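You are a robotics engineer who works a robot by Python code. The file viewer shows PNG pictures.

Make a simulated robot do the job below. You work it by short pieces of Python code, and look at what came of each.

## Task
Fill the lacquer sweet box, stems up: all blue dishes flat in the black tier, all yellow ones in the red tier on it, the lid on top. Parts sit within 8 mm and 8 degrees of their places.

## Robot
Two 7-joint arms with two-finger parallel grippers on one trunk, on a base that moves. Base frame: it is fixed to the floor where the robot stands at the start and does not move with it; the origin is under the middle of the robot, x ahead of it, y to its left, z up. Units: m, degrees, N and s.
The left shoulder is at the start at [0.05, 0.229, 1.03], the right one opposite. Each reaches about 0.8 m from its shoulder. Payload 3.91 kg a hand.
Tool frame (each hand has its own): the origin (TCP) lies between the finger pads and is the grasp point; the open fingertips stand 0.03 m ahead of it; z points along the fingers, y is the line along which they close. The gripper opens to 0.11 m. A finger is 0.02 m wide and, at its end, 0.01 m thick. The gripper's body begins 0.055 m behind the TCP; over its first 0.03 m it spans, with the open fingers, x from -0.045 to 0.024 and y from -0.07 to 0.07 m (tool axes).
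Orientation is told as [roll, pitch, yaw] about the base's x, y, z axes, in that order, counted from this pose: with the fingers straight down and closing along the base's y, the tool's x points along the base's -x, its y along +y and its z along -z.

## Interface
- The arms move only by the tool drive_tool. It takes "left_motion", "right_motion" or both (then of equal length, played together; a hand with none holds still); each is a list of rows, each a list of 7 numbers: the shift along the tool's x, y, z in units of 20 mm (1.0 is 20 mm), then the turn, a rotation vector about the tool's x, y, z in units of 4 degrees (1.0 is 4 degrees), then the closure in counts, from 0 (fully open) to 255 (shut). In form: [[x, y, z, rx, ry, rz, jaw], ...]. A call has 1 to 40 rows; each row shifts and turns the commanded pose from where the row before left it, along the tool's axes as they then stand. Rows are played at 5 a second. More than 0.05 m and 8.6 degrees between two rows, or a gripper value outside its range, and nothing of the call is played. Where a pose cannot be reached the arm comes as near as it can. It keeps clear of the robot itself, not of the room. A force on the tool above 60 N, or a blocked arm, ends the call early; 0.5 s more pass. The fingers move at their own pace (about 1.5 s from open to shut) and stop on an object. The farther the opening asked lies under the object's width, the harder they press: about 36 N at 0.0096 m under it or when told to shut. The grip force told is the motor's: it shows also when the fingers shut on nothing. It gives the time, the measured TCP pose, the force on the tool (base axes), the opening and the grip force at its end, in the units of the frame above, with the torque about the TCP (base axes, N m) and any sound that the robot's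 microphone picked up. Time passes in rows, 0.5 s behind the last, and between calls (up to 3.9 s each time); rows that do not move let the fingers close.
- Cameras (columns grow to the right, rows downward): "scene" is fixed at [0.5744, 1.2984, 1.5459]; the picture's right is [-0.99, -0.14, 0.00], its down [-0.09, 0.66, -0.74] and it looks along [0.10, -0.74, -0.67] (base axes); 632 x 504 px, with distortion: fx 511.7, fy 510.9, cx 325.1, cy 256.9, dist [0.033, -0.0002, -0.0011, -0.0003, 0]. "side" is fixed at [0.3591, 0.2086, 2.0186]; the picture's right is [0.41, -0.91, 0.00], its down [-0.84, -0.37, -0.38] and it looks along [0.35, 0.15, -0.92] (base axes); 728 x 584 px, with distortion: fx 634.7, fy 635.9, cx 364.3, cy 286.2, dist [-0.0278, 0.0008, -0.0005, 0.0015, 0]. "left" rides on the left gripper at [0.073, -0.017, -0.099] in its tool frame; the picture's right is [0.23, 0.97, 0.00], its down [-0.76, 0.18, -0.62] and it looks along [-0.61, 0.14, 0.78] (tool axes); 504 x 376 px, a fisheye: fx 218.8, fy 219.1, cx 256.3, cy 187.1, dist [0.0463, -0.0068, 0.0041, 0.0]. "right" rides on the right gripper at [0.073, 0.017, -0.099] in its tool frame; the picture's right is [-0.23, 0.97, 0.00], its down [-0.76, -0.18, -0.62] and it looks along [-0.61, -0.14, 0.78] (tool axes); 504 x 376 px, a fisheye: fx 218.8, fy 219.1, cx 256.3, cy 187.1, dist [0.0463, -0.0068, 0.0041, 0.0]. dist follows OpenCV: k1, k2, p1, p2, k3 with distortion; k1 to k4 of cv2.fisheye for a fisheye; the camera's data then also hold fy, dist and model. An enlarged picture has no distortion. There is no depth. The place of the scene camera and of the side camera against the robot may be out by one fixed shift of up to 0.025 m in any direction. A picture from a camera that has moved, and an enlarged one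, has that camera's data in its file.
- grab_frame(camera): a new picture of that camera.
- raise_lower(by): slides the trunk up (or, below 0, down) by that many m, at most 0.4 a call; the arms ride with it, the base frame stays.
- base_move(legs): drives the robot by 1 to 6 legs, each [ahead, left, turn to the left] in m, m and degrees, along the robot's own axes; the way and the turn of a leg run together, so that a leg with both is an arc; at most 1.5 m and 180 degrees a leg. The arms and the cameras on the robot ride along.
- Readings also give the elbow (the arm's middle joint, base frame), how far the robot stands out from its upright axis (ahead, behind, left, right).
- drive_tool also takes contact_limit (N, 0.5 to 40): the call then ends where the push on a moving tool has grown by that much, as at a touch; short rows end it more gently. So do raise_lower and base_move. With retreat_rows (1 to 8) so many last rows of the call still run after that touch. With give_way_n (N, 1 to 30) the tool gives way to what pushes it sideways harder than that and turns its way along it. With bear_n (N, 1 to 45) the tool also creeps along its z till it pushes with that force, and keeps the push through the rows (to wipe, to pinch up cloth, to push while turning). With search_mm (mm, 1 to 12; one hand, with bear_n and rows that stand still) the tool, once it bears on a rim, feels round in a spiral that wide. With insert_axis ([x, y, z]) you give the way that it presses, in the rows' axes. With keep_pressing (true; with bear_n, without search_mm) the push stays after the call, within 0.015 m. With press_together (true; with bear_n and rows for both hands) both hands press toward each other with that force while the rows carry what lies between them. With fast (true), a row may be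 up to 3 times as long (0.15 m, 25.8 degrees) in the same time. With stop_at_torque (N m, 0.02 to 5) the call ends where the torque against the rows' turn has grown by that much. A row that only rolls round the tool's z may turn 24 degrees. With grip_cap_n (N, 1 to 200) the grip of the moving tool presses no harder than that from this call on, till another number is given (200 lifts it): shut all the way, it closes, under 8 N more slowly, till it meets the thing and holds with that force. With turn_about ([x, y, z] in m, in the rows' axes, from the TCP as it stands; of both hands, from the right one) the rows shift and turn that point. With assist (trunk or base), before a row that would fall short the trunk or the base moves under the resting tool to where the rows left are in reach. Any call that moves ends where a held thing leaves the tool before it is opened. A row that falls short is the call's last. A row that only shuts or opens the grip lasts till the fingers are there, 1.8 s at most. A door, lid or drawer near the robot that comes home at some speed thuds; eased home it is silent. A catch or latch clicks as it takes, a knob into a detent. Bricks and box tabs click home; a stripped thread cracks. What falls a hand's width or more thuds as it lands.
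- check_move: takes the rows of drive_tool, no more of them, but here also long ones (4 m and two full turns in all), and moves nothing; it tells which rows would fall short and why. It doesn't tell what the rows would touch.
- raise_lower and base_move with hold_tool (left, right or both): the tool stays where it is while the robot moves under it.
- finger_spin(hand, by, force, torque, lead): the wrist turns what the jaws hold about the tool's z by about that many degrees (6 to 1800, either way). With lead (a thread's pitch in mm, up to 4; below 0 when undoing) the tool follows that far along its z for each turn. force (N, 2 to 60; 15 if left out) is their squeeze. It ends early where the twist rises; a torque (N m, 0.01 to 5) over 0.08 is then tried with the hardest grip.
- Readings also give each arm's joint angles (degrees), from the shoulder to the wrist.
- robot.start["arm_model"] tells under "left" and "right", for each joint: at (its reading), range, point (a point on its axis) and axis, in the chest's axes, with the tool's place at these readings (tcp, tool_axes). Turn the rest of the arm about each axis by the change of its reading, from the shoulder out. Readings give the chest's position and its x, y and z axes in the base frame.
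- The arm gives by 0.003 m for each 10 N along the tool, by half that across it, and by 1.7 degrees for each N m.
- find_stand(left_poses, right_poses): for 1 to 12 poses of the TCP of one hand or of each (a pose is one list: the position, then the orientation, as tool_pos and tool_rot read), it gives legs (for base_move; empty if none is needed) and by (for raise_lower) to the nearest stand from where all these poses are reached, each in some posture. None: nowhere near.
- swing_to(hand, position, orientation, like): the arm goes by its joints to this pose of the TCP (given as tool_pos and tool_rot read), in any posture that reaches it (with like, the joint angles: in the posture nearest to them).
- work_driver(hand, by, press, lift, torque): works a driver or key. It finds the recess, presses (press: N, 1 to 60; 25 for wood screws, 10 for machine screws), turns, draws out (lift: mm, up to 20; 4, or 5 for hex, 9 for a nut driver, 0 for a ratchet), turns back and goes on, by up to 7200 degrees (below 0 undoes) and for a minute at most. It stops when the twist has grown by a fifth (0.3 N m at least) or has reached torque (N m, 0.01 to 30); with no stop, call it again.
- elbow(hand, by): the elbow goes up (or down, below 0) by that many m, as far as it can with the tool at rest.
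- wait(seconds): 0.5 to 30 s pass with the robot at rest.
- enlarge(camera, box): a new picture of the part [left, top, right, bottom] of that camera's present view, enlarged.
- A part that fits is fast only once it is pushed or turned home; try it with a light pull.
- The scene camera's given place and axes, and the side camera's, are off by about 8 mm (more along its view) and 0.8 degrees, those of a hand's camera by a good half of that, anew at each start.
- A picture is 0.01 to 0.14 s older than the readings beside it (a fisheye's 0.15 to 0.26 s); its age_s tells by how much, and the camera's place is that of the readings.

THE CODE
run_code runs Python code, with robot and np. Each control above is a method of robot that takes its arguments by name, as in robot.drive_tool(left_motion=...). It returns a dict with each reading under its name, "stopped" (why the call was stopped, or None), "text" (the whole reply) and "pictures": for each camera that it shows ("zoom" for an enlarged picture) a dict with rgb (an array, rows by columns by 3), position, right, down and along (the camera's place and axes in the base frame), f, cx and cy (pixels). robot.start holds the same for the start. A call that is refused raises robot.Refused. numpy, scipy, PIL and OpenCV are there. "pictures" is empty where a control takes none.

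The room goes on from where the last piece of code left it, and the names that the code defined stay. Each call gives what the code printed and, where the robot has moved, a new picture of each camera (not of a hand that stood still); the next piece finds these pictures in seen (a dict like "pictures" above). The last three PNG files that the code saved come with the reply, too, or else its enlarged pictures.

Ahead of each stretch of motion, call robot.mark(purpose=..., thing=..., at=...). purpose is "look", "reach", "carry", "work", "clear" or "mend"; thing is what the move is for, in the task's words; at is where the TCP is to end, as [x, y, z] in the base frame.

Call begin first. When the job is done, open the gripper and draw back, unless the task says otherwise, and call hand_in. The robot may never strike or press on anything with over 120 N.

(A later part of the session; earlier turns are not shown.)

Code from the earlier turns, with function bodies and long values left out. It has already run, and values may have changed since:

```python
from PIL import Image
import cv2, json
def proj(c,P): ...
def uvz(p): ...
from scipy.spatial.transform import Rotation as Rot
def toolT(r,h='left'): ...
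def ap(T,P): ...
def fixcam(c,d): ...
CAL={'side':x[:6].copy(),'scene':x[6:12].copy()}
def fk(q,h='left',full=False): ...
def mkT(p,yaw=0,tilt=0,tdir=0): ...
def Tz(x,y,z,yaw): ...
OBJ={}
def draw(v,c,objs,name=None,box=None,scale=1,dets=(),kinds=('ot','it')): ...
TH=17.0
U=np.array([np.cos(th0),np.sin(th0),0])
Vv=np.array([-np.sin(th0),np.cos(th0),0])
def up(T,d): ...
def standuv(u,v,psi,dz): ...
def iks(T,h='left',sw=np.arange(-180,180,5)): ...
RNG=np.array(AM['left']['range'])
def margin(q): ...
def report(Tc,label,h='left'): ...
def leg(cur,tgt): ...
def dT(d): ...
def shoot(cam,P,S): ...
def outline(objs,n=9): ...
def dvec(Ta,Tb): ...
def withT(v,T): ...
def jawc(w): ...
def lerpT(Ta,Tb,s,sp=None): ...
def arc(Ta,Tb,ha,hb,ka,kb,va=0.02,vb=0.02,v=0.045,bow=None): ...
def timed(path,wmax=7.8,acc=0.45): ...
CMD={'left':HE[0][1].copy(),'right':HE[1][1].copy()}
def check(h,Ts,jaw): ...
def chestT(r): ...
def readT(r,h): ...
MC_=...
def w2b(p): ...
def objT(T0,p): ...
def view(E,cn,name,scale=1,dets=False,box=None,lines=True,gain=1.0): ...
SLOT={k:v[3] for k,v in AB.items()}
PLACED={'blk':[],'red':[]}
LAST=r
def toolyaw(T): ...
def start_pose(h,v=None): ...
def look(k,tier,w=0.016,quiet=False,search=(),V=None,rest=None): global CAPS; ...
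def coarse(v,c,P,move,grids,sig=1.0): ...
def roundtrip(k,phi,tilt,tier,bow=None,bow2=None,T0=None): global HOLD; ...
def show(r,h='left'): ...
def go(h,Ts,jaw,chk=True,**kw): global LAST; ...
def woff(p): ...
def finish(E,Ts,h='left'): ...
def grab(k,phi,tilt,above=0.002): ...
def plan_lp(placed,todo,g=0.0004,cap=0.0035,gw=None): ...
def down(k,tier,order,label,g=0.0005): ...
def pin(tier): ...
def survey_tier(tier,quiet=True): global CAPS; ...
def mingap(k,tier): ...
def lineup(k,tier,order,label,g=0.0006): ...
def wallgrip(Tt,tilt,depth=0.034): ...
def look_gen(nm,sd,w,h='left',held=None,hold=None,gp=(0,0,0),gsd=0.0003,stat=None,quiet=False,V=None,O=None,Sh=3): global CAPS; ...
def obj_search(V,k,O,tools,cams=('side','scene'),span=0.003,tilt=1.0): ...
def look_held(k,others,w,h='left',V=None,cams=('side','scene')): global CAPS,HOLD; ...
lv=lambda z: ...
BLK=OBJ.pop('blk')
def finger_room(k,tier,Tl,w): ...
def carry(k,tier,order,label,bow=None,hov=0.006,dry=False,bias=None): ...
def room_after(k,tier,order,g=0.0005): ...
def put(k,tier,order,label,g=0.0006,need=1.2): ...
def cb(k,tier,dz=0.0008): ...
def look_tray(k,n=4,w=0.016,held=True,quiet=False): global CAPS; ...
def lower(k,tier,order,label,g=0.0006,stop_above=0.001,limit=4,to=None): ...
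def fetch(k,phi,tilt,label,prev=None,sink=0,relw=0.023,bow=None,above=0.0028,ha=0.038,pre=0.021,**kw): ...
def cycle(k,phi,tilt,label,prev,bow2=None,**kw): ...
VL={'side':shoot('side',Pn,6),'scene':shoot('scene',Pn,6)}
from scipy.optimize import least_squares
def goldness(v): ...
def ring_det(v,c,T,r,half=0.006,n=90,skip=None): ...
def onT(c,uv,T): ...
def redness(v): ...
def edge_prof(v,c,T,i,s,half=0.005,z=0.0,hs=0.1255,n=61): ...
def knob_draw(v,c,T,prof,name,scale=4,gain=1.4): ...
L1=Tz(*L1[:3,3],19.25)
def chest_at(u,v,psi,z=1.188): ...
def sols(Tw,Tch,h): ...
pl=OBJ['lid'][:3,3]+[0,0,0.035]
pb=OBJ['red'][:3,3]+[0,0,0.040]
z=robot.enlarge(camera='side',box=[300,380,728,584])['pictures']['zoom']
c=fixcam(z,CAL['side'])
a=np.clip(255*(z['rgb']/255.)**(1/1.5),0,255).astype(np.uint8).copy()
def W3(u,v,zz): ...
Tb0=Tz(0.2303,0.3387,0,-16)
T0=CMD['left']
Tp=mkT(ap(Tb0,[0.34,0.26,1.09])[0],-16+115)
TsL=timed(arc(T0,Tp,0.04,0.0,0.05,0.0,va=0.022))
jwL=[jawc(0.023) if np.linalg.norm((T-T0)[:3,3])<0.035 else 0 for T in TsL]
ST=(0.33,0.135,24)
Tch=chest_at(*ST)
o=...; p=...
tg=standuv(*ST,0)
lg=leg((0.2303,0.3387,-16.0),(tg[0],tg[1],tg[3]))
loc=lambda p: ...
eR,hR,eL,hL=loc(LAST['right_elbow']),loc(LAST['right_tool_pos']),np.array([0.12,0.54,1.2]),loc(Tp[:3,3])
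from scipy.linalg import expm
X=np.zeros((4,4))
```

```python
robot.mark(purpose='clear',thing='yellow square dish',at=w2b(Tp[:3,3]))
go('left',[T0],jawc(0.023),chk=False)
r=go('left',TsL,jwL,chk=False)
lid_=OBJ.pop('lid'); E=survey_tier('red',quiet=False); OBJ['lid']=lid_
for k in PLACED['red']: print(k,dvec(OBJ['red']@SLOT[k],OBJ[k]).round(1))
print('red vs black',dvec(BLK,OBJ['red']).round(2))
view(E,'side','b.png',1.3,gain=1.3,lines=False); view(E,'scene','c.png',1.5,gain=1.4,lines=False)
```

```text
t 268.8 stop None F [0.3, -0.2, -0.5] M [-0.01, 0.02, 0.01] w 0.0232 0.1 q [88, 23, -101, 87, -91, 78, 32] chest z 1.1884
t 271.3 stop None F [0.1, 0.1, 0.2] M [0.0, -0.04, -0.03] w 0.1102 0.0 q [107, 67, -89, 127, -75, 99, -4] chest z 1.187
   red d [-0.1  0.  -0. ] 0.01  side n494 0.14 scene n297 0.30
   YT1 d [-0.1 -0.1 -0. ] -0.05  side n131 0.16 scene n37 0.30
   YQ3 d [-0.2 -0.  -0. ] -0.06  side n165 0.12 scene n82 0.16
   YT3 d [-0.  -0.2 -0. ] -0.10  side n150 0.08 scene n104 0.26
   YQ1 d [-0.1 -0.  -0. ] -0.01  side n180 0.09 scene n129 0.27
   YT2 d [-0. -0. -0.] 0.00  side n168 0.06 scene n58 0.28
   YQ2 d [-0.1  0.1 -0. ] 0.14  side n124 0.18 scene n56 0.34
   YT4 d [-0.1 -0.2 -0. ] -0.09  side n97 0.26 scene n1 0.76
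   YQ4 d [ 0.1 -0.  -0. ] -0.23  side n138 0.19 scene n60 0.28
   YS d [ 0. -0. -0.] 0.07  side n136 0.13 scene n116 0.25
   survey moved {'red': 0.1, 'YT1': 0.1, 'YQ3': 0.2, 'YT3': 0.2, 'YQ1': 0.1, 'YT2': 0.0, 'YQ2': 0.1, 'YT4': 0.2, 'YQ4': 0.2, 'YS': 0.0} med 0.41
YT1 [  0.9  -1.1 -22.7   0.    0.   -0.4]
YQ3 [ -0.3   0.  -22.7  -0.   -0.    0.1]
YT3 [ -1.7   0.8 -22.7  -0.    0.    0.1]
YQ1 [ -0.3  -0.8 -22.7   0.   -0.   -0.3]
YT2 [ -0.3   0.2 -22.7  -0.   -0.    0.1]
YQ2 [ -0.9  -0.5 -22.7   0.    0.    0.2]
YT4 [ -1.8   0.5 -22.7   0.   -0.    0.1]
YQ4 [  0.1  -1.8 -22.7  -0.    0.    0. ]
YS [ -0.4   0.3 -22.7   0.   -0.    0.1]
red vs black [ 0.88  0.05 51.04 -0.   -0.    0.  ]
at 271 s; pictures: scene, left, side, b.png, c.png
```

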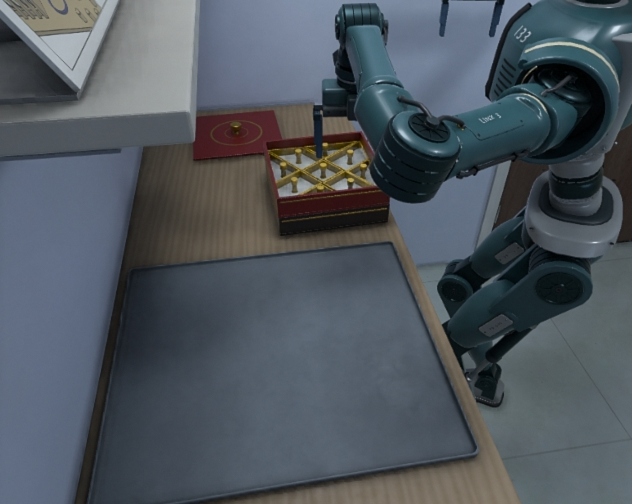

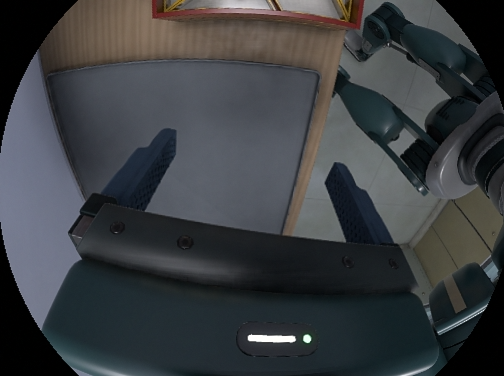

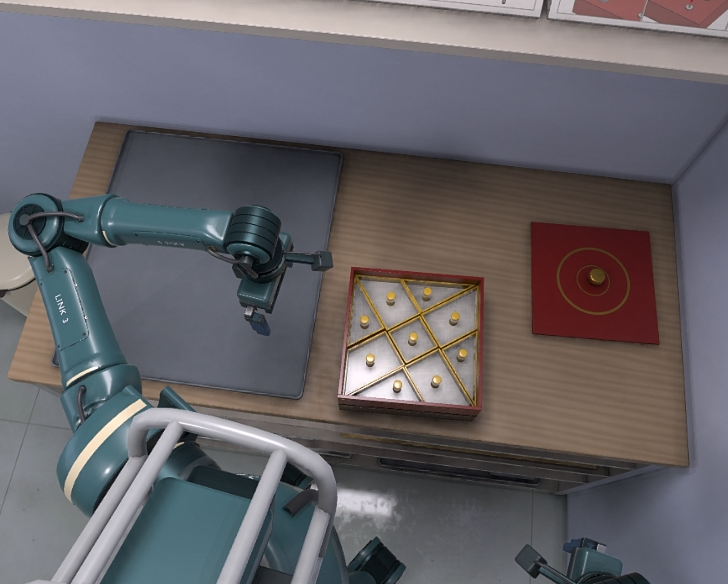

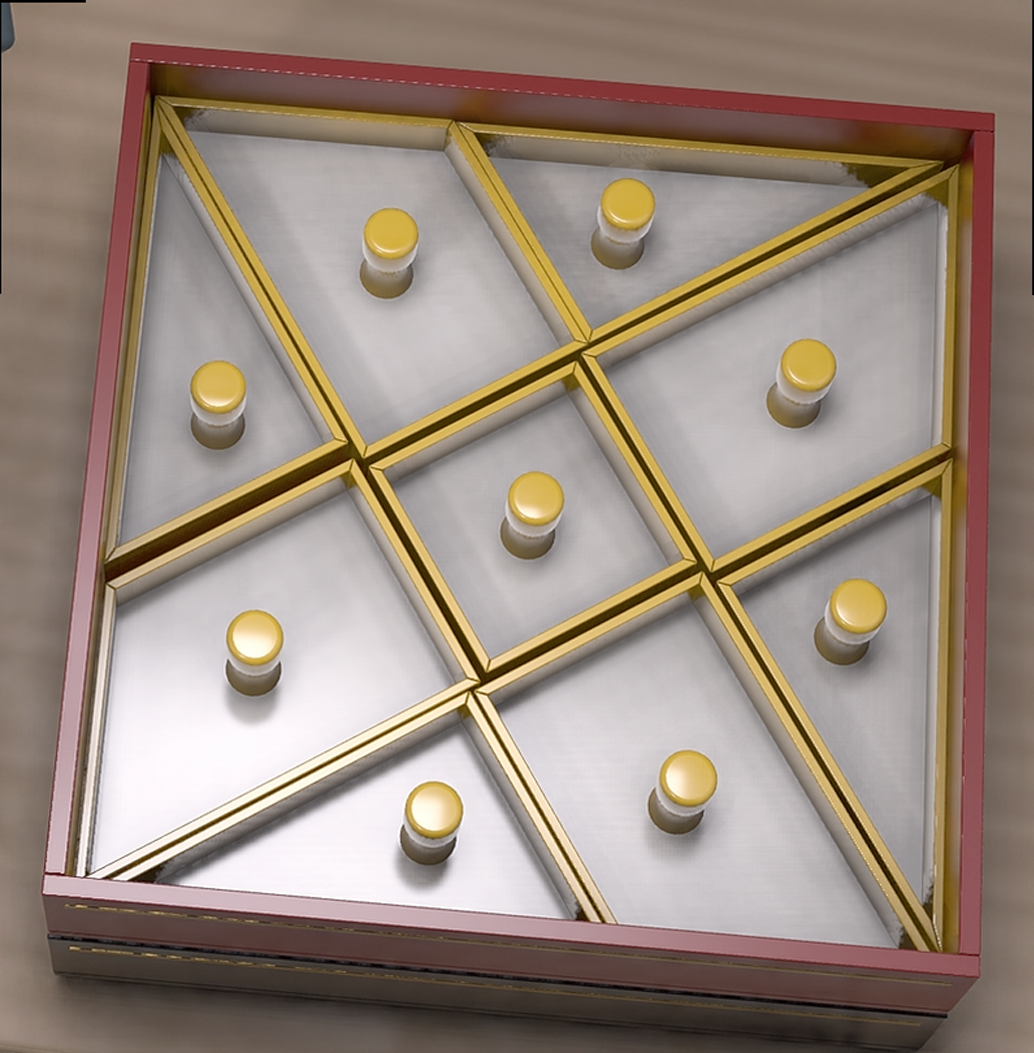

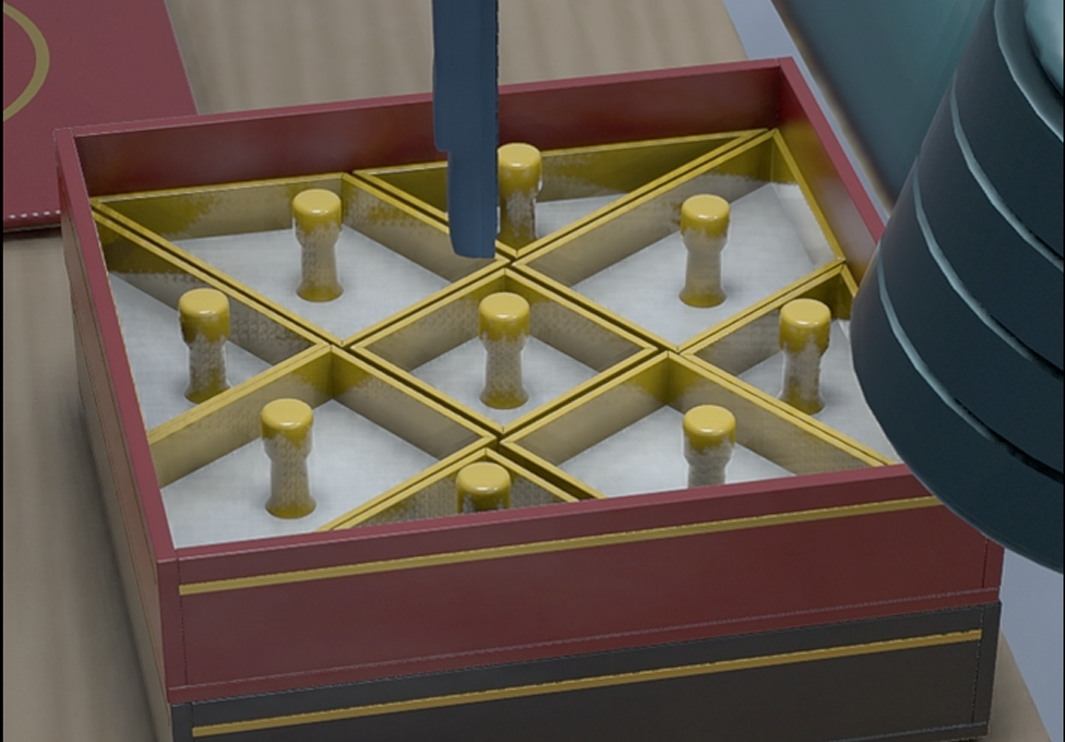

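```python
VRED=E['V']
robot.mark(purpose='reach',thing='lid',at=w2b(pl))
r=robot.base_move(legs=[lg]); LAST=r
show(r,'right'); print(r['robot x, y, heading'],uvz(np.r_[r['robot x, y, heading'][:2],0]),r['stands out'],r['right_tool_pos'],r['right_tool_rot'],uvz(r['right_elbow']))
for h in('left','right'):
    m=readT(r,h); m[:3,3]+=woff(m[:3,3]); CMD[h]=m
```

```text
t 278.4 stop stopped in leg 1: the robot was blocked (the scanner: something stands in the base's way); the commanded pose is now the measured one F [-0.7, -0.1, 0.3] M [-0.03, -0.01, 0.01] w 0.11 0.1 q [118, 85, -88, 135, -66, 109, -57] chest z 1.1879
    ['stops so far: 1', "stopped in leg 1: the robot was blocked (the scanner: something stands in the base's way); the commanded pose is now the measured one"]
[0.2706, 0.2285, 37.5] [[0.3256 0.1394 0.    ]] [0.416, 0.295, 0.568, 0.599] [0.6804, 0.1395, 1.1278] [0.1, 0.2, -31.9] [[ 0.5985 -0.332   1.2093]]
at 278 s; pictures: scene, right, left, side
```

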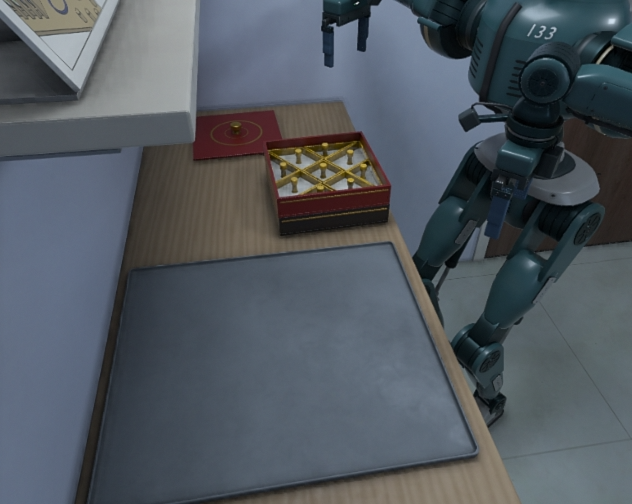

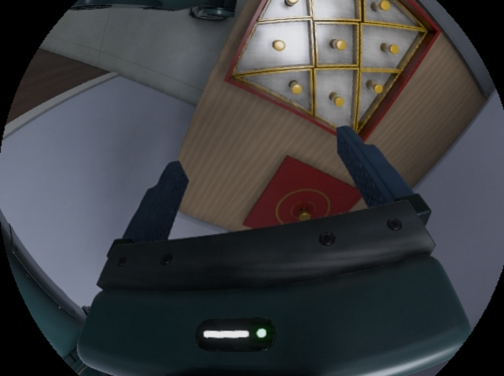

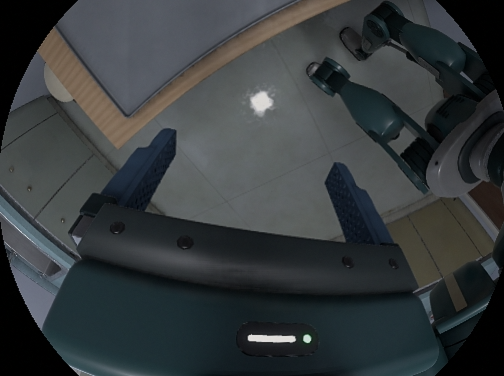

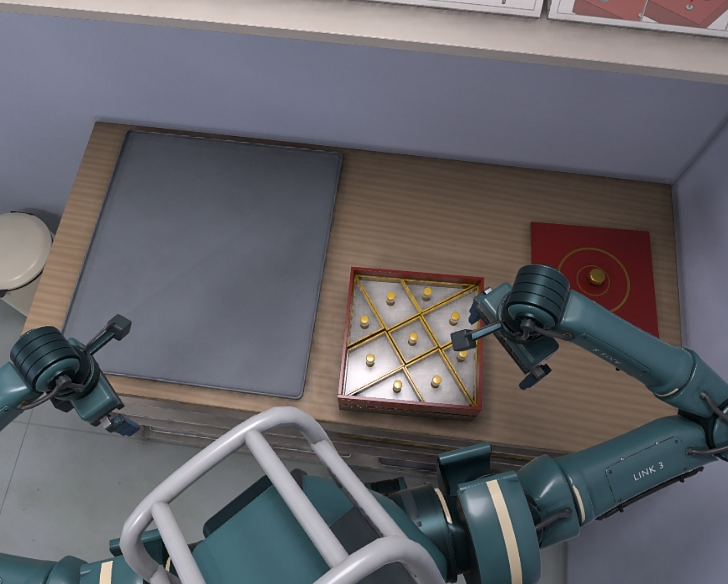

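```python
print(CMD['right'].round(4), toolyaw(CMD['right']))
YAWR=TH-58
GL=mkT(OBJ['lid'][:3,3]+[0,0,0.0345],YAWR); GH=up(GL,0.016)
TsR=timed(arc(CMD['right'],GH,0.0,0.035,0.02,0.07,vb=0.014))
print(uvz(np.array([T[:3,3] for T in TsR])).round(3))
PB=mkT(OBJ['red'][:3,3]+[0,0,0.0345+0.005],YAWR)
Cc=timed(arc(GL,up(PB,0.012),0.07,0.025,0.09,0.02,va=0.024,vb=0.010))
print(uvz(np.array([T[:3,3] for T in Cc])).round(3))
print(check('right',TsR+[GL]+Cc+[PB],128))
for T,n in((GL,'lid'),(PB,'box')): report(np.linalg.inv(chestT(LAST))@T,n,'right')
```

```text
[[-0.849   0.5284 -0.002   0.6804]
 [ 0.5284  0.849   0.0033  0.1397]
 [ 0.0035  0.0017 -1.      1.1282]
 [ 0.      0.      0.      1.    ]] 311.09965093450404
[[ 0.698 -0.071  1.129]
 [ 0.717 -0.088  1.12 ]
 [ 0.745 -0.113  1.103]
 [ 0.773 -0.138  1.084]
 [ 0.801 -0.163  1.064]
 [ 0.829 -0.187  1.043]
 [ 0.856 -0.211  1.021]
 [ 0.883 -0.235  0.998]
 [ 0.909 -0.258  0.973]
 [ 0.933 -0.28   0.946]
 [ 0.952 -0.297  0.917]
 [ 0.958 -0.302  0.897]
 [ 0.958 -0.302  0.883]
 [ 0.958 -0.302  0.87 ]
 [ 0.958 -0.302  0.862]]
[[ 0.958 -0.302  0.856]
 [ 0.958 -0.302  0.879]
 [ 0.958 -0.302  0.903]
 [ 0.957 -0.299  0.929]
 [ 0.942 -0.272  0.955]
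 [ 0.922 -0.236  0.971]
 [ 0.901 -0.198  0.981]
 [ 0.88  -0.159  0.987]
 [ 0.858 -0.12   0.992]
 [ 0.837 -0.081  0.994]
 [ 0.815 -0.042  0.995]
 [ 0.794 -0.003  0.995]
 [ 0.774  0.034  0.992]
 [ 0.762  0.055  0.986]
 [ 0.761  0.057  0.977]
 [ 0.761  0.057  0.967]
 [ 0.761  0.057  0.959]]
every row is in reach
lid d 0.583 swivel -25 135 low -25 [50, 29, 51, 43, 156, 95, -157]
box d 0.335 swivel 65 120 low 75 [58, 56, -62, 121, -105, 99, -42]
at 278 s; pictures: scene, side
```

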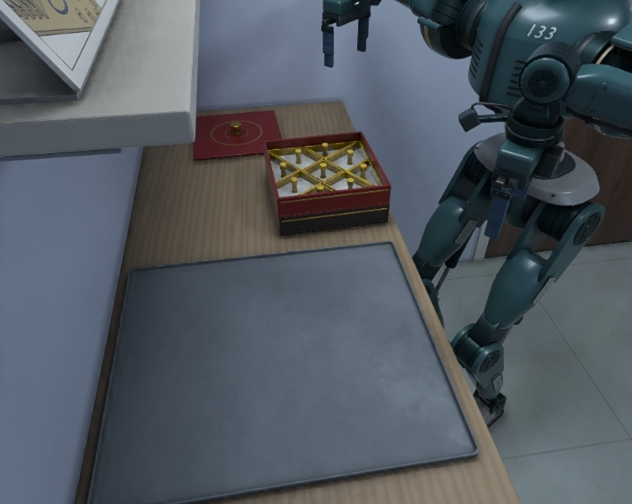

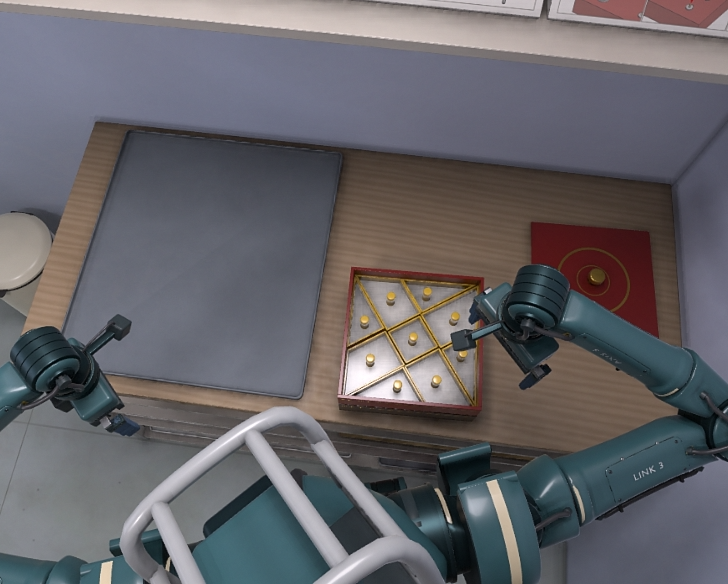

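```python
robot.mark(purpose='reach',thing='lid',at=w2b(GL[:3,3]))
r=go('right',TsR+[GH,GH],jawc(0.056),chk=False)
m=readT(r,'right'); m[:3,3]+=woff(m[:3,3]); print('reading-cmd',((m-GH)[:3,3]*1000).round(1),np.degrees(Rot.from_matrix(m[:3,:3]@GH[:3,:3].T).as_rotvec()).round(2),uvz(r['right_elbow']))
Pn=outline({'lid':OBJ['lid']})
VH={'right':shoot('right',Pn,3),'side':shoot('side',Pn,6),'scene':shoot('scene',Pn,6)}
def finger_draw(v,c,Tt,w,name,scale,extra=None,gain=1.4,hw=0.06):
    p0=proj(c,ap(Tt,[0,0,0.01]))[0]; k=np.linalg.norm(proj(c,ap(Tt,[0,0,0.01])+c['right']*0.001)[0]-p0)*1000; H,W=v['rgb'].shape[:2]
    box=[max(0,int(p0[0]-hw*k)),max(0,int(p0[1]-hw*k)),min(W,int(p0[0]+hw*k)),min(H,int(p0[1]+hw*k))]
    img=np.clip(255*(v['rgb']/255.)**(1/gain),0,255).astype(np.uint8); a=cv2.resize(np.ascontiguousarray(img[box[1]:box[3],box[0]:box[2]]),None,fx=scale,fy=scale,interpolation=cv2.INTER_CUBIC)
    f=lambda uv:(((uv-box[:2]+0.5)*scale-0.5)*16).astype(np.int32)
    for s in(-1,1):
        P=np.array([[-.01,s*w/2,-0.02],[-.01,s*w/2,.03],[.01,s*w/2,.03],[.01,s*w/2,-0.02]]); cv2.polylines(a,[f(proj(c,ap(Tt,P)))],False,(0,255,0),1,cv2.LINE_AA,4)
        P=np.array([[-.01,s*w/2,.03],[-.01,s*(w/2+.01),.03],[.01,s*(w/2+.01),.03],[.01,s*w/2,.03]]); cv2.polylines(a,[f(proj(c,ap(Tt,P)))],False,(0,255,255),1,cv2.LINE_AA,4)
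    for P in extra or []: cv2.polylines(a,[f(proj(c,P))],False,(255,0,255),1,cv2.LINE_AA,4)
    Image.fromarray(a).save(name)
an=np.linspace(0,2*np.pi,61); circ=lambda T,r_,z:ap(T,np.c_[r_*np.cos(an),r_*np.sin(an),an*0+z])
ex=[circ(OBJ['lid'],0.0722,0),circ(OBJ['lid'],0.0328,0),circ(OBJ['lid'],0.016,0.024)]
finger_draw(VH['scene'],fixcam(VH['scene'],CAL['scene']),m,0.056,'a.png',3.5,ex)
finger_draw(VH['right'],withT(VH['right'],m@MC_['right']),m,0.056,'b.png',1.4,ex,hw=0.08)
```

```text
t 282.0 stop None F [-0.3, 0.2, -0.6] M [0.02, -0.04, 0.0] w 0.0563 0.2 q [80, 67, -108, 46, -73, 68, -125] chest z 1.1877
    ['stops so far: 1']
reading-cmd [-2.9  1.  -0.9] [ 0.08 -0.07 -0.  ] [[ 0.6808 -0.2675  1.1555]]
at 282 s; pictures: scene, right, side, a.png, b.png
```

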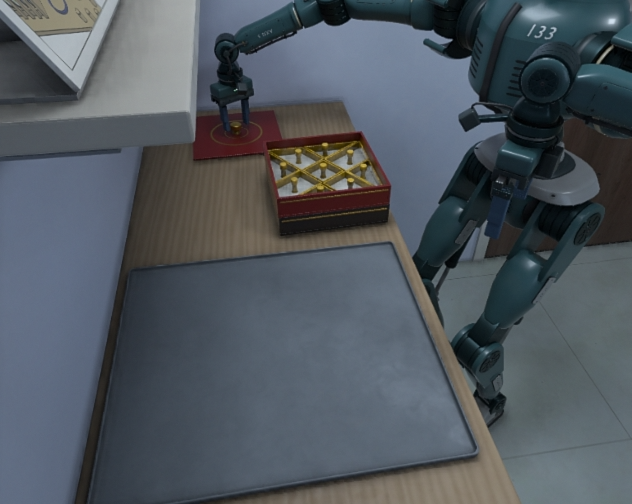

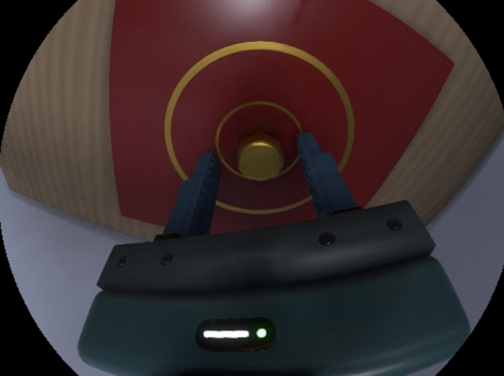

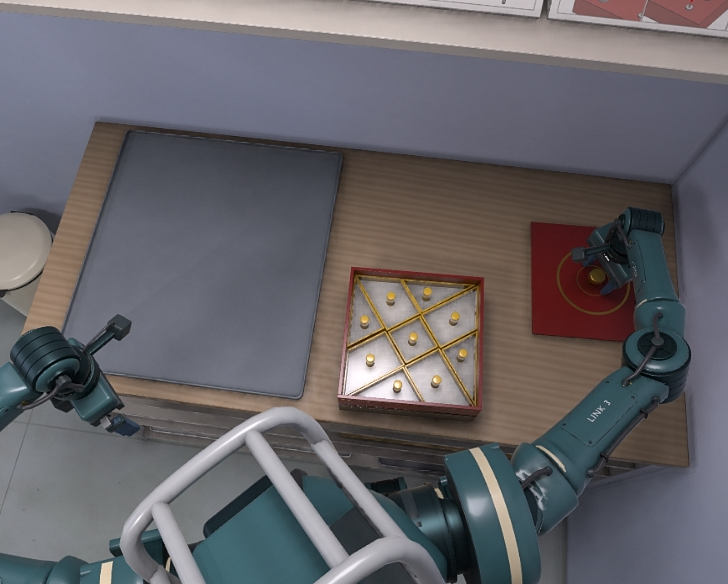

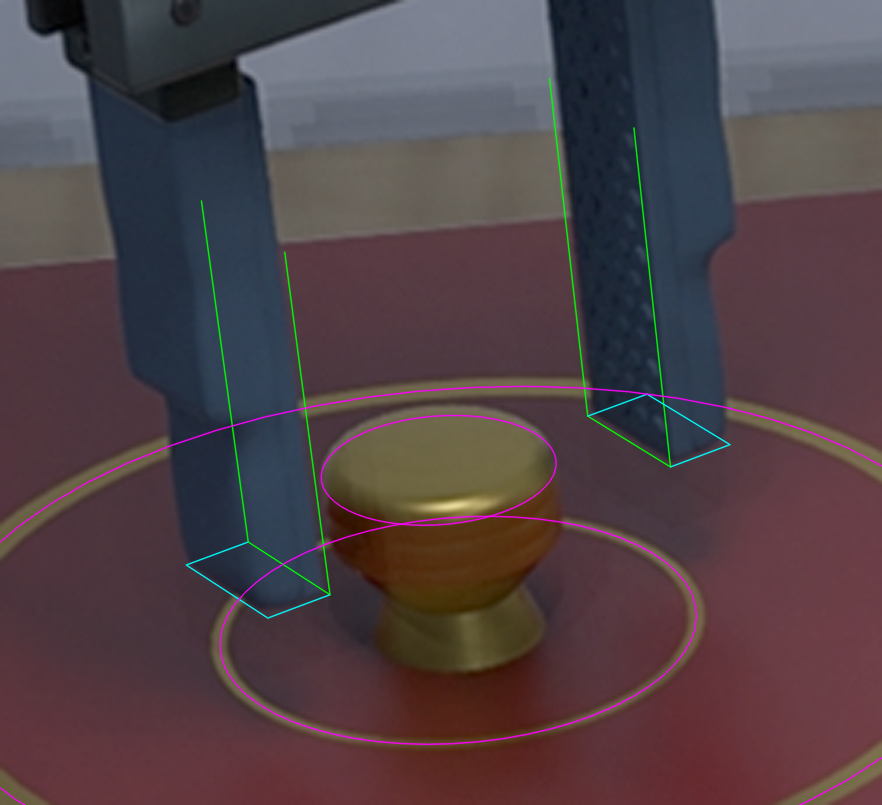

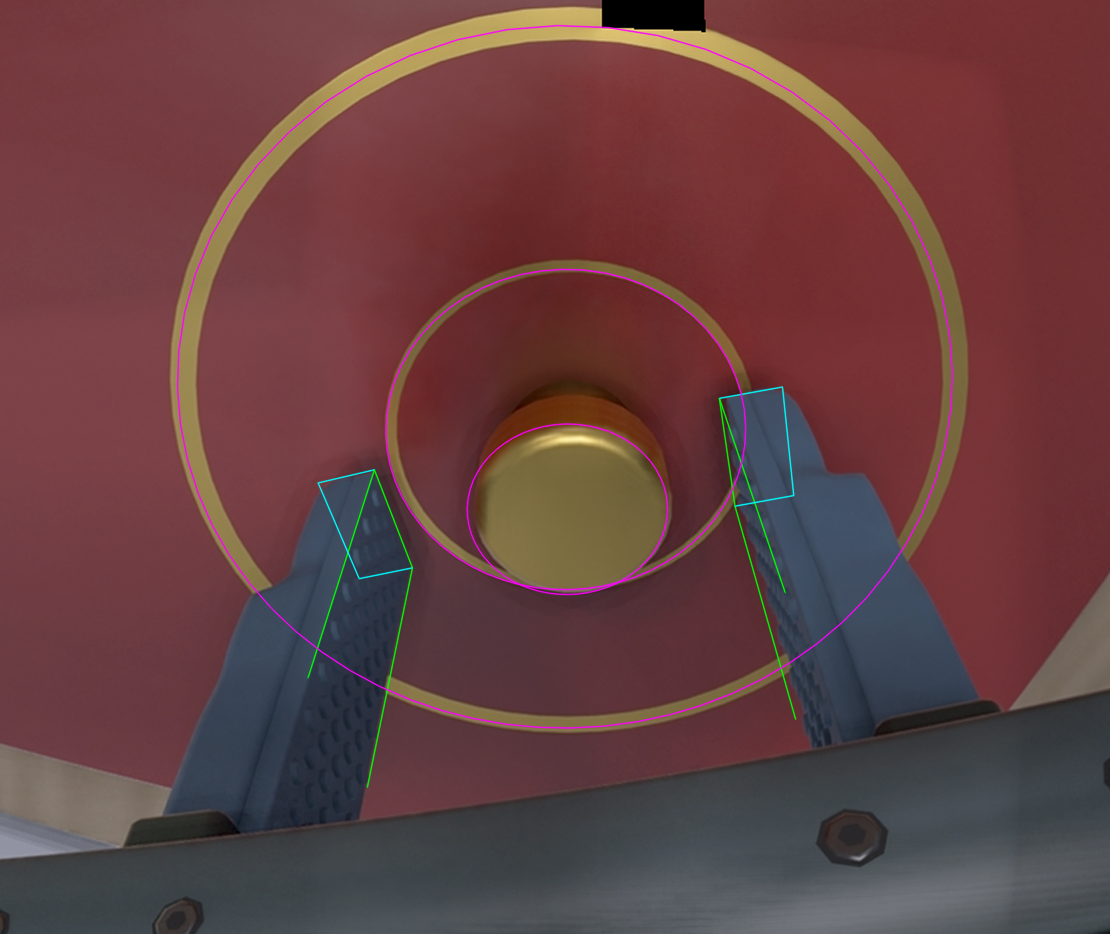

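```python
CMD['right']=m.copy(); G=GL.copy(); G[:3,:3]=m[:3,:3]; G[:3,3]=OBJ['lid'][:3,3]+[0,0,0.0045]-G[:3,2]*0.03
Ts=[lerpT(m,G,s) for s in(0.3,0.75,1)]
r=go('right',Ts+[G,G],[jawc(0.056),jawc(0.050),jawc(0.044),jawc(0.040),255],chk=False)
m=readT(r,'right'); m[:3,3]+=woff(m[:3,3]); print('reading-cmd',((m-G)[:3,3]*1000).round(1),np.degrees(Rot.from_matrix(m[:3,:3]@G[:3,:3].T).as_rotvec()).round(2))
VH={'right':shoot('right',Pn,3),'side':shoot('side',Pn,6),'scene':shoot('scene',Pn,6)}
finger_draw(VH['scene'],fixcam(VH['scene'],CAL['scene']),m,0.032,'a.png',3.5,ex)
finger_draw(VH['right'],withT(VH['right'],m@MC_['right']),m,0.032,'b.png',1.2,ex,hw=0.08)
```

```text
t 283.7 stop None F [-1.0, -0.9, -0.3] M [0.01, -0.04, -0.01] w 0.0311 36.3 q [77, 65, -108, 41, -71, 67, -128] chest z 1.1877
    ['stops so far: 1']
reading-cmd [ 0.2 -2.1 -1.1] [0. 0. 0.]
at 284 s; pictures: scene, right, side, a.png, b.png
```

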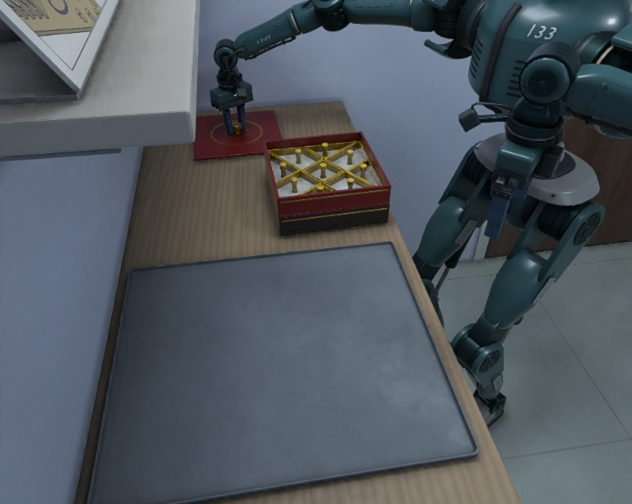

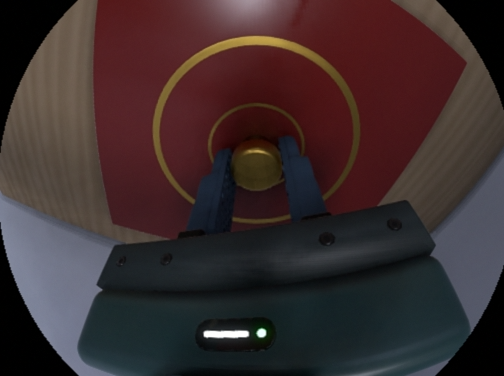

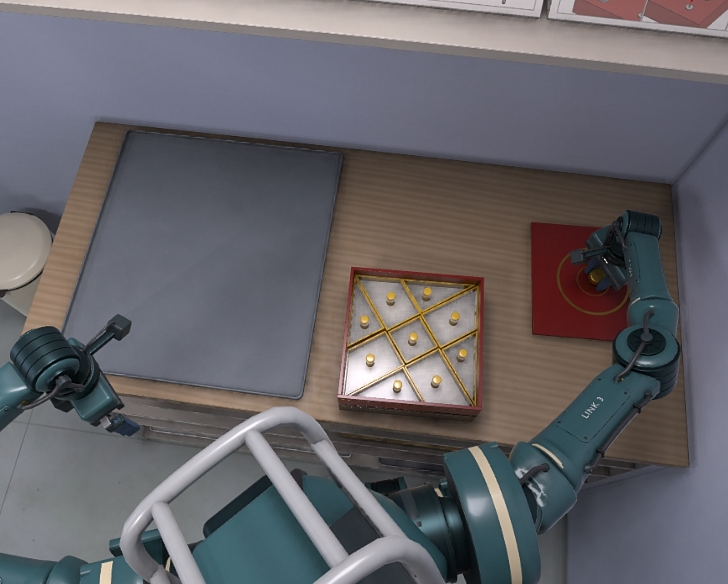

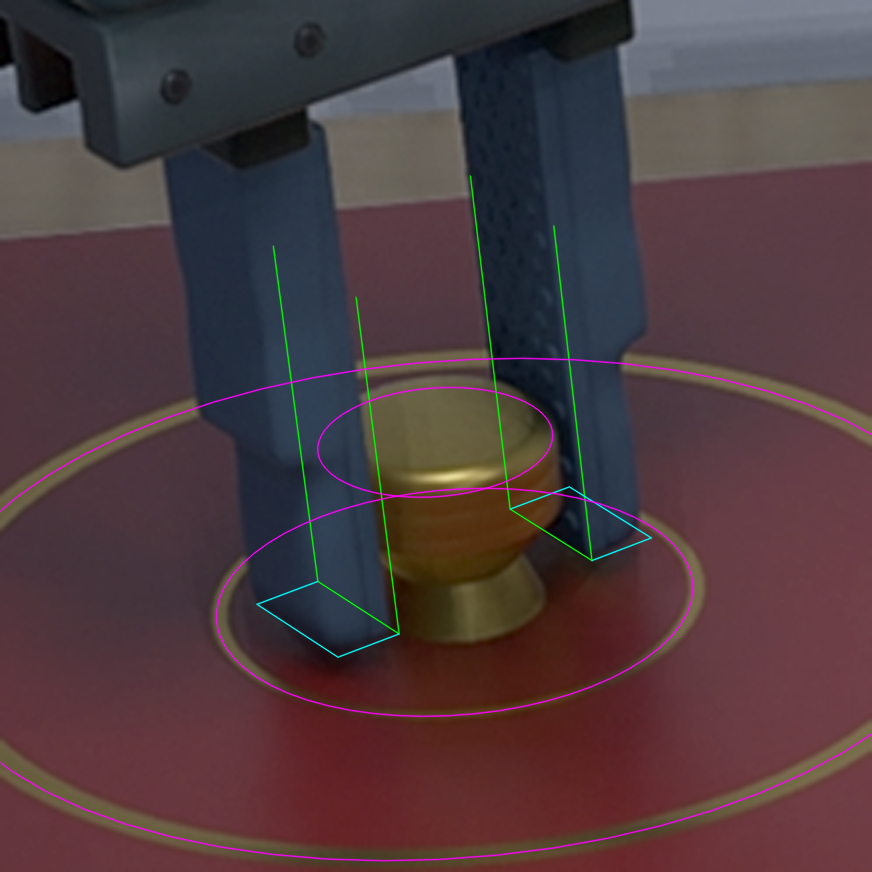

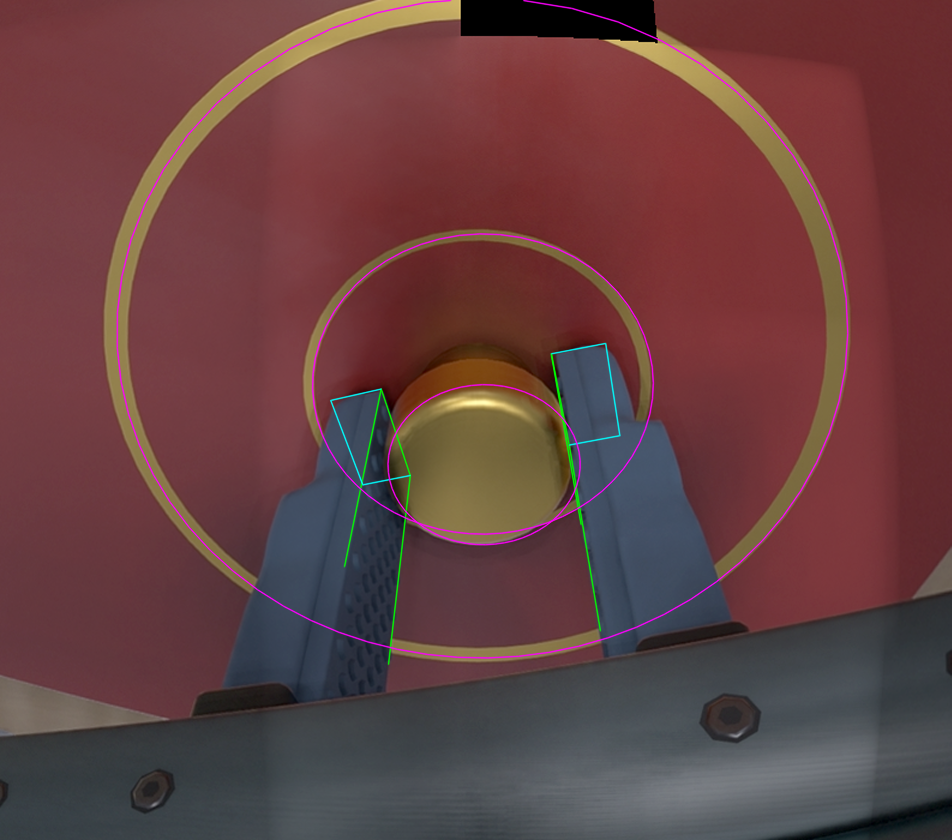

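```python
RR=[0.0722,0.0328]; RW=[0.0050,0.0021]; EN=np.array([[0,-1],[1,0],[0,1],[-1,0]],float)
def sil(o,i,a=0.1256,rho=0.003):
    """silhouette of the rounded far edge i, as offset at z=0, seen from o (lid frame)"""
    th=np.arctan2(a-o[:2]@EN[i],o[2]); return a-rho+rho*np.tan((np.pi/2-th)/2),th
def edge_det(v,c,T,half=0.004,tools=()):
    o=ap(np.linalg.inv(T),c['position'])[0]; out=[]; H,W=v['rgb'].shape[:2]
    for i in range(4):
        hs,th=sil(o,i)
        if th<0.08: continue
        e=EN[i]; t=np.array([-e[1],e[0]])
        for s in np.linspace(-0.112,0.112,29):
            P=ap(T,np.array([np.r_[e*(hs+d)+t*(s+q),0] for d in(-half,half) for q in(-.004,.004)]))
            if (((P-c['position'])@c['along'])<0.02).any(): continue
            uv=proj(c,P)
            if uv.min()<3 or uv[:,0].max()>W-3 or uv[:,1].max()>H-3: continue
            ds,p=edge_prof(v,c,T,i,s,half,hs=hs); lo,hi=p[:6].mean(0),p[-6:].mean(0)
            if not(lo[0]>1.5*lo[1] and hi[0]>1.05*hi[2] and hi[0]<1.45*hi[1] and hi[1]>lo[1]+8): continue
            g=np.gradient(p[:,1]-0.5*p[:,0]); k=np.argmax(g[2:-2])+2; den=g[k-1]-2*g[k]+g[k+1]
            d=ds[k]+(ds[1]-ds[0])*(0.5*(g[k-1]-g[k+1])/den if den<0 else 0)
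            out.append(np.r_[i,proj(c,ap(T,np.r_[e*(hs+d)+t*s,0]))[0]])
    return np.array(out).reshape(-1,3)
def lid_fit(VC,T0,sd=(.004,.004,.004,.02,.02,.02),halves=(0.0075,0.0055,0.005),quiet=False,rings=(0,1)):
    """VC: name -> (picture, camera)"""
    p=np.zeros(6); sd=np.array(sd)
    for hf in halves:
        T=objT(T0,p); D={}; Ed={}
        for cn,(v,c) in VC.items():
            for i in rings:
                d=ring_det(v,c,T,RR[i],hf,120 if i==0 else 60)
                if len(d): d=d[np.abs(d[:,3]-RW[i])<0.0008]
                if len(d): D[cn,i]=d
            Ed[cn]=edge_det(v,c,T,hf*0.7)
        def parts(p):
            T=objT(T0,p); R={}
            for (cn,i),d in D.items(): R[cn,i]=(np.hypot(*onT(VC[cn][1],d[:,1:3],T)[:,:2].T)-RR[i])*1000
            for cn,d in Ed.items():
                if not len(d): continue
                c=VC[cn][1]; o=ap(np.linalg.inv(T),c['position'])[0]; q=onT(c,d[:,1:3],T)[:,:2]; ii=d[:,0].astype(int)
                R[cn,'e']=((q*EN[ii]).sum(1)-np.array([sil(o,i)[0] for i in range(4)])[ii])*1000
            return R
        s=least_squares(lambda p:np.concatenate([a/(0.3 if k[1]=='e' else 0.12) for k,a in parts(p).items()]+[p/sd]),p,loss='soft_l1',f_scale=1.5,x_scale=[.001]*3+[.01]*3); p=s.x
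    R=parts(p); C=np.sqrt(np.diag(np.linalg.inv(s.jac.T@s.jac)))
    if not quiet: print('  fit',{k:(len(a),round(float(np.median(np.abs(a))),2)) for k,a in R.items()},'edges',{cn:np.bincount(d[:,0].astype(int),minlength=4).tolist() for cn,d in Ed.items()},'sd',(C*np.r_[[1000]*3,[57.3]*3]).round(2))
    return objT(T0,p)
FIX=lambda V:{cn:(V[cn],fixcam(V[cn],CAL[cn])) for cn in('side','scene')}
Ta=lid_fit(FIX(VL),L1); print('before',dvec(L1,Ta).round(2))
Tb=lid_fit(FIX(VH),L1); print('gripped',dvec(L1,Tb).round(2))
Tc_=lid_fit({'right':(VH['right'],withT(VH['right'],m@MC_['right']))},Tb); print('hand cam',dvec(Tb,Tc_).round(2))
print('in hand',(np.linalg.inv(m)@Tb)[:3,3]*1000)
```

```text
fit {('side', 0): (120, 0.04), ('side', 1): (52, 0.07), ('scene', 0): (118, 0.03), ('scene', 1): (43, 0.04), ('side', 'e'): (58, 0.1), ('scene', 'e'): (60, 0.26)} edges {'side': [29, 29, 0, 0], 'scene': [28, 10, 0, 22]} sd [0.01 0.01 0.01 0.01 0.01 0.03]
before [ 0.   -0.01 -0.02  0.01 -0.08  0.09]
  fit {('side', 0): (69, 0.05), ('side', 1): (33, 0.05), ('scene', 0): (107, 0.05), ('scene', 1): (27, 0.04), ('side', 'e'): (17, 0.12), ('scene', 'e'): (53, 0.32)} edges {'side': [0, 17, 0, 0], 'scene': [21, 10, 0, 22]} sd [0.01 0.02 0.02 0.01 0.01 0.04]
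gripped [-0.53 -0.23  0.02  0.03 -0.11  0.23]
  fit {('right', 0): (94, 0.02), ('right', 1): (31, 0.03), ('right', 'e'): (55, 0.05)} edges {'right': [7, 17, 7, 24]} sd [0.02 0.02 0.03 0.02 0.03 0.04]
hand cam [-0.36 -0.81 -1.74 -0.01  0.1  -0.17]
in hand [ 1.6018  0.9141 33.3514]
at 284 s; pictures: none, as the robot has not moved
```

```python
LID=Tz(*Tb[:3,3],19.25+0.1); CMD['right']=m.copy(); HL=np.linalg.inv(m)@LID; HLc=np.linalg.inv(m@MC_['right'])@Tc_
Tt=up(OBJ['red'],0.0094+0.0075)@np.linalg.inv(HL)
Cc=timed(arc(m,Tt,0.07,0.026,0.095,0.02,va=0.024,vb=0.010))
sq=np.array([[x,y,-0.0094] for x in np.linspace(-.1256,.1256,11) for y in np.linspace(-.1256,.1256,11)]); Ri=np.linalg.inv(OBJ['red'])
cl=[]
for T in Cc:
    q=ap(Ri@T@HL,sq); ins=(np.abs(q[:,:2])<0.1256+0.03).all(1); cl.append(round(q[ins,2].min()*1000) if ins.any() else None)
print(cl); t=check('right',Cc,255); print(t); assert 'short' not in t
robot.mark(purpose='carry',thing='lid',at=w2b(up(Tt,-0.011)[:3,3]))
r=go('right',Cc+[Tt,Tt],255,chk=False)
def look_lid(held=True):
    m=start_pose('right',LAST['pictures'].get('right') if LAST['pictures'] else None); T0=m@HL; Pn=outline({'lid':T0,'red':OBJ['red']})
    V={'right':shoot('right',outline({'lid':T0}),3),'side':shoot('side',Pn,6),'scene':shoot('scene',Pn,6)}
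    T=lid_fit(FIX(V),T0); Tc=lid_fit({'right':(V['right'],withT(V['right'],m@MC_['right']))},m@MC_['right']@HLc,quiet=True)
    print('  lid in red frame',dvec(OBJ['red'],T).round(2),'| by reading',dvec(OBJ['red'],T0).round(2),'| by cmd',dvec(OBJ['red'],CMD['right']@HL).round(2))
    print('  slip in hand',dvec(HLc,np.linalg.inv(m@MC_['right'])@Tc).round(2),'mean F',LAST.get('right_mean force'),'M',LAST['right_moment'])
    for cn,nm,sc in(('side','a.png',1.1),('scene','b.png',1.4)):
        v=V[cn]; draw(dict(v,rgb=np.clip(255*(v['rgb']/255.)**(1/1.4),0,255).astype(np.uint8)),fixcam(v,CAL[cn]),{},nm,None,sc)
    return T,m,V
TL,mm,VB=look_lid()
```

```text
[None, None, None, None, None, None, 28, 35, 40, 44, 45, 45, 44, 40, 33, 24, 14, 7]
every row is in reach
t 287.8 stop None F [-0.3, -0.2, -3.6] M [0.0, -0.01, -0.03] w 0.0311 36.0 q [98, 59, -106, 121, -92, 80, -40] chest z 1.1838
    ['stops so far: 1']
  fit {('side', 0): (80, 0.04), ('side', 1): (29, 0.04), ('scene', 0): (108, 0.02), ('scene', 1): (39, 0.04), ('side', 'e'): (33, 0.07), ('scene', 'e'): (19, 0.1)} edges {'side': [21, 12, 0, 0], 'scene': [19, 0, 0, 0]} sd [0.01 0.02 0.01 0.01 0.01 0.04]
  lid in red frame [ 0.64 -0.93 16.   -0.18  0.18 -0.19] | by reading [ 1.73 -0.34 17.2  -0.12  0.11 -0.07] | by cmd [ 0.   0.  16.9  0.   0.  -0. ]
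  slip in hand [ 0.05  0.1  -0.    0.    0.03 -0.05] mean F [-0.06, -0.13, -3.93] M [0.0, -0.01, -0.03]
at 288 s; pictures: scene, right, side, a.png, b.png
```

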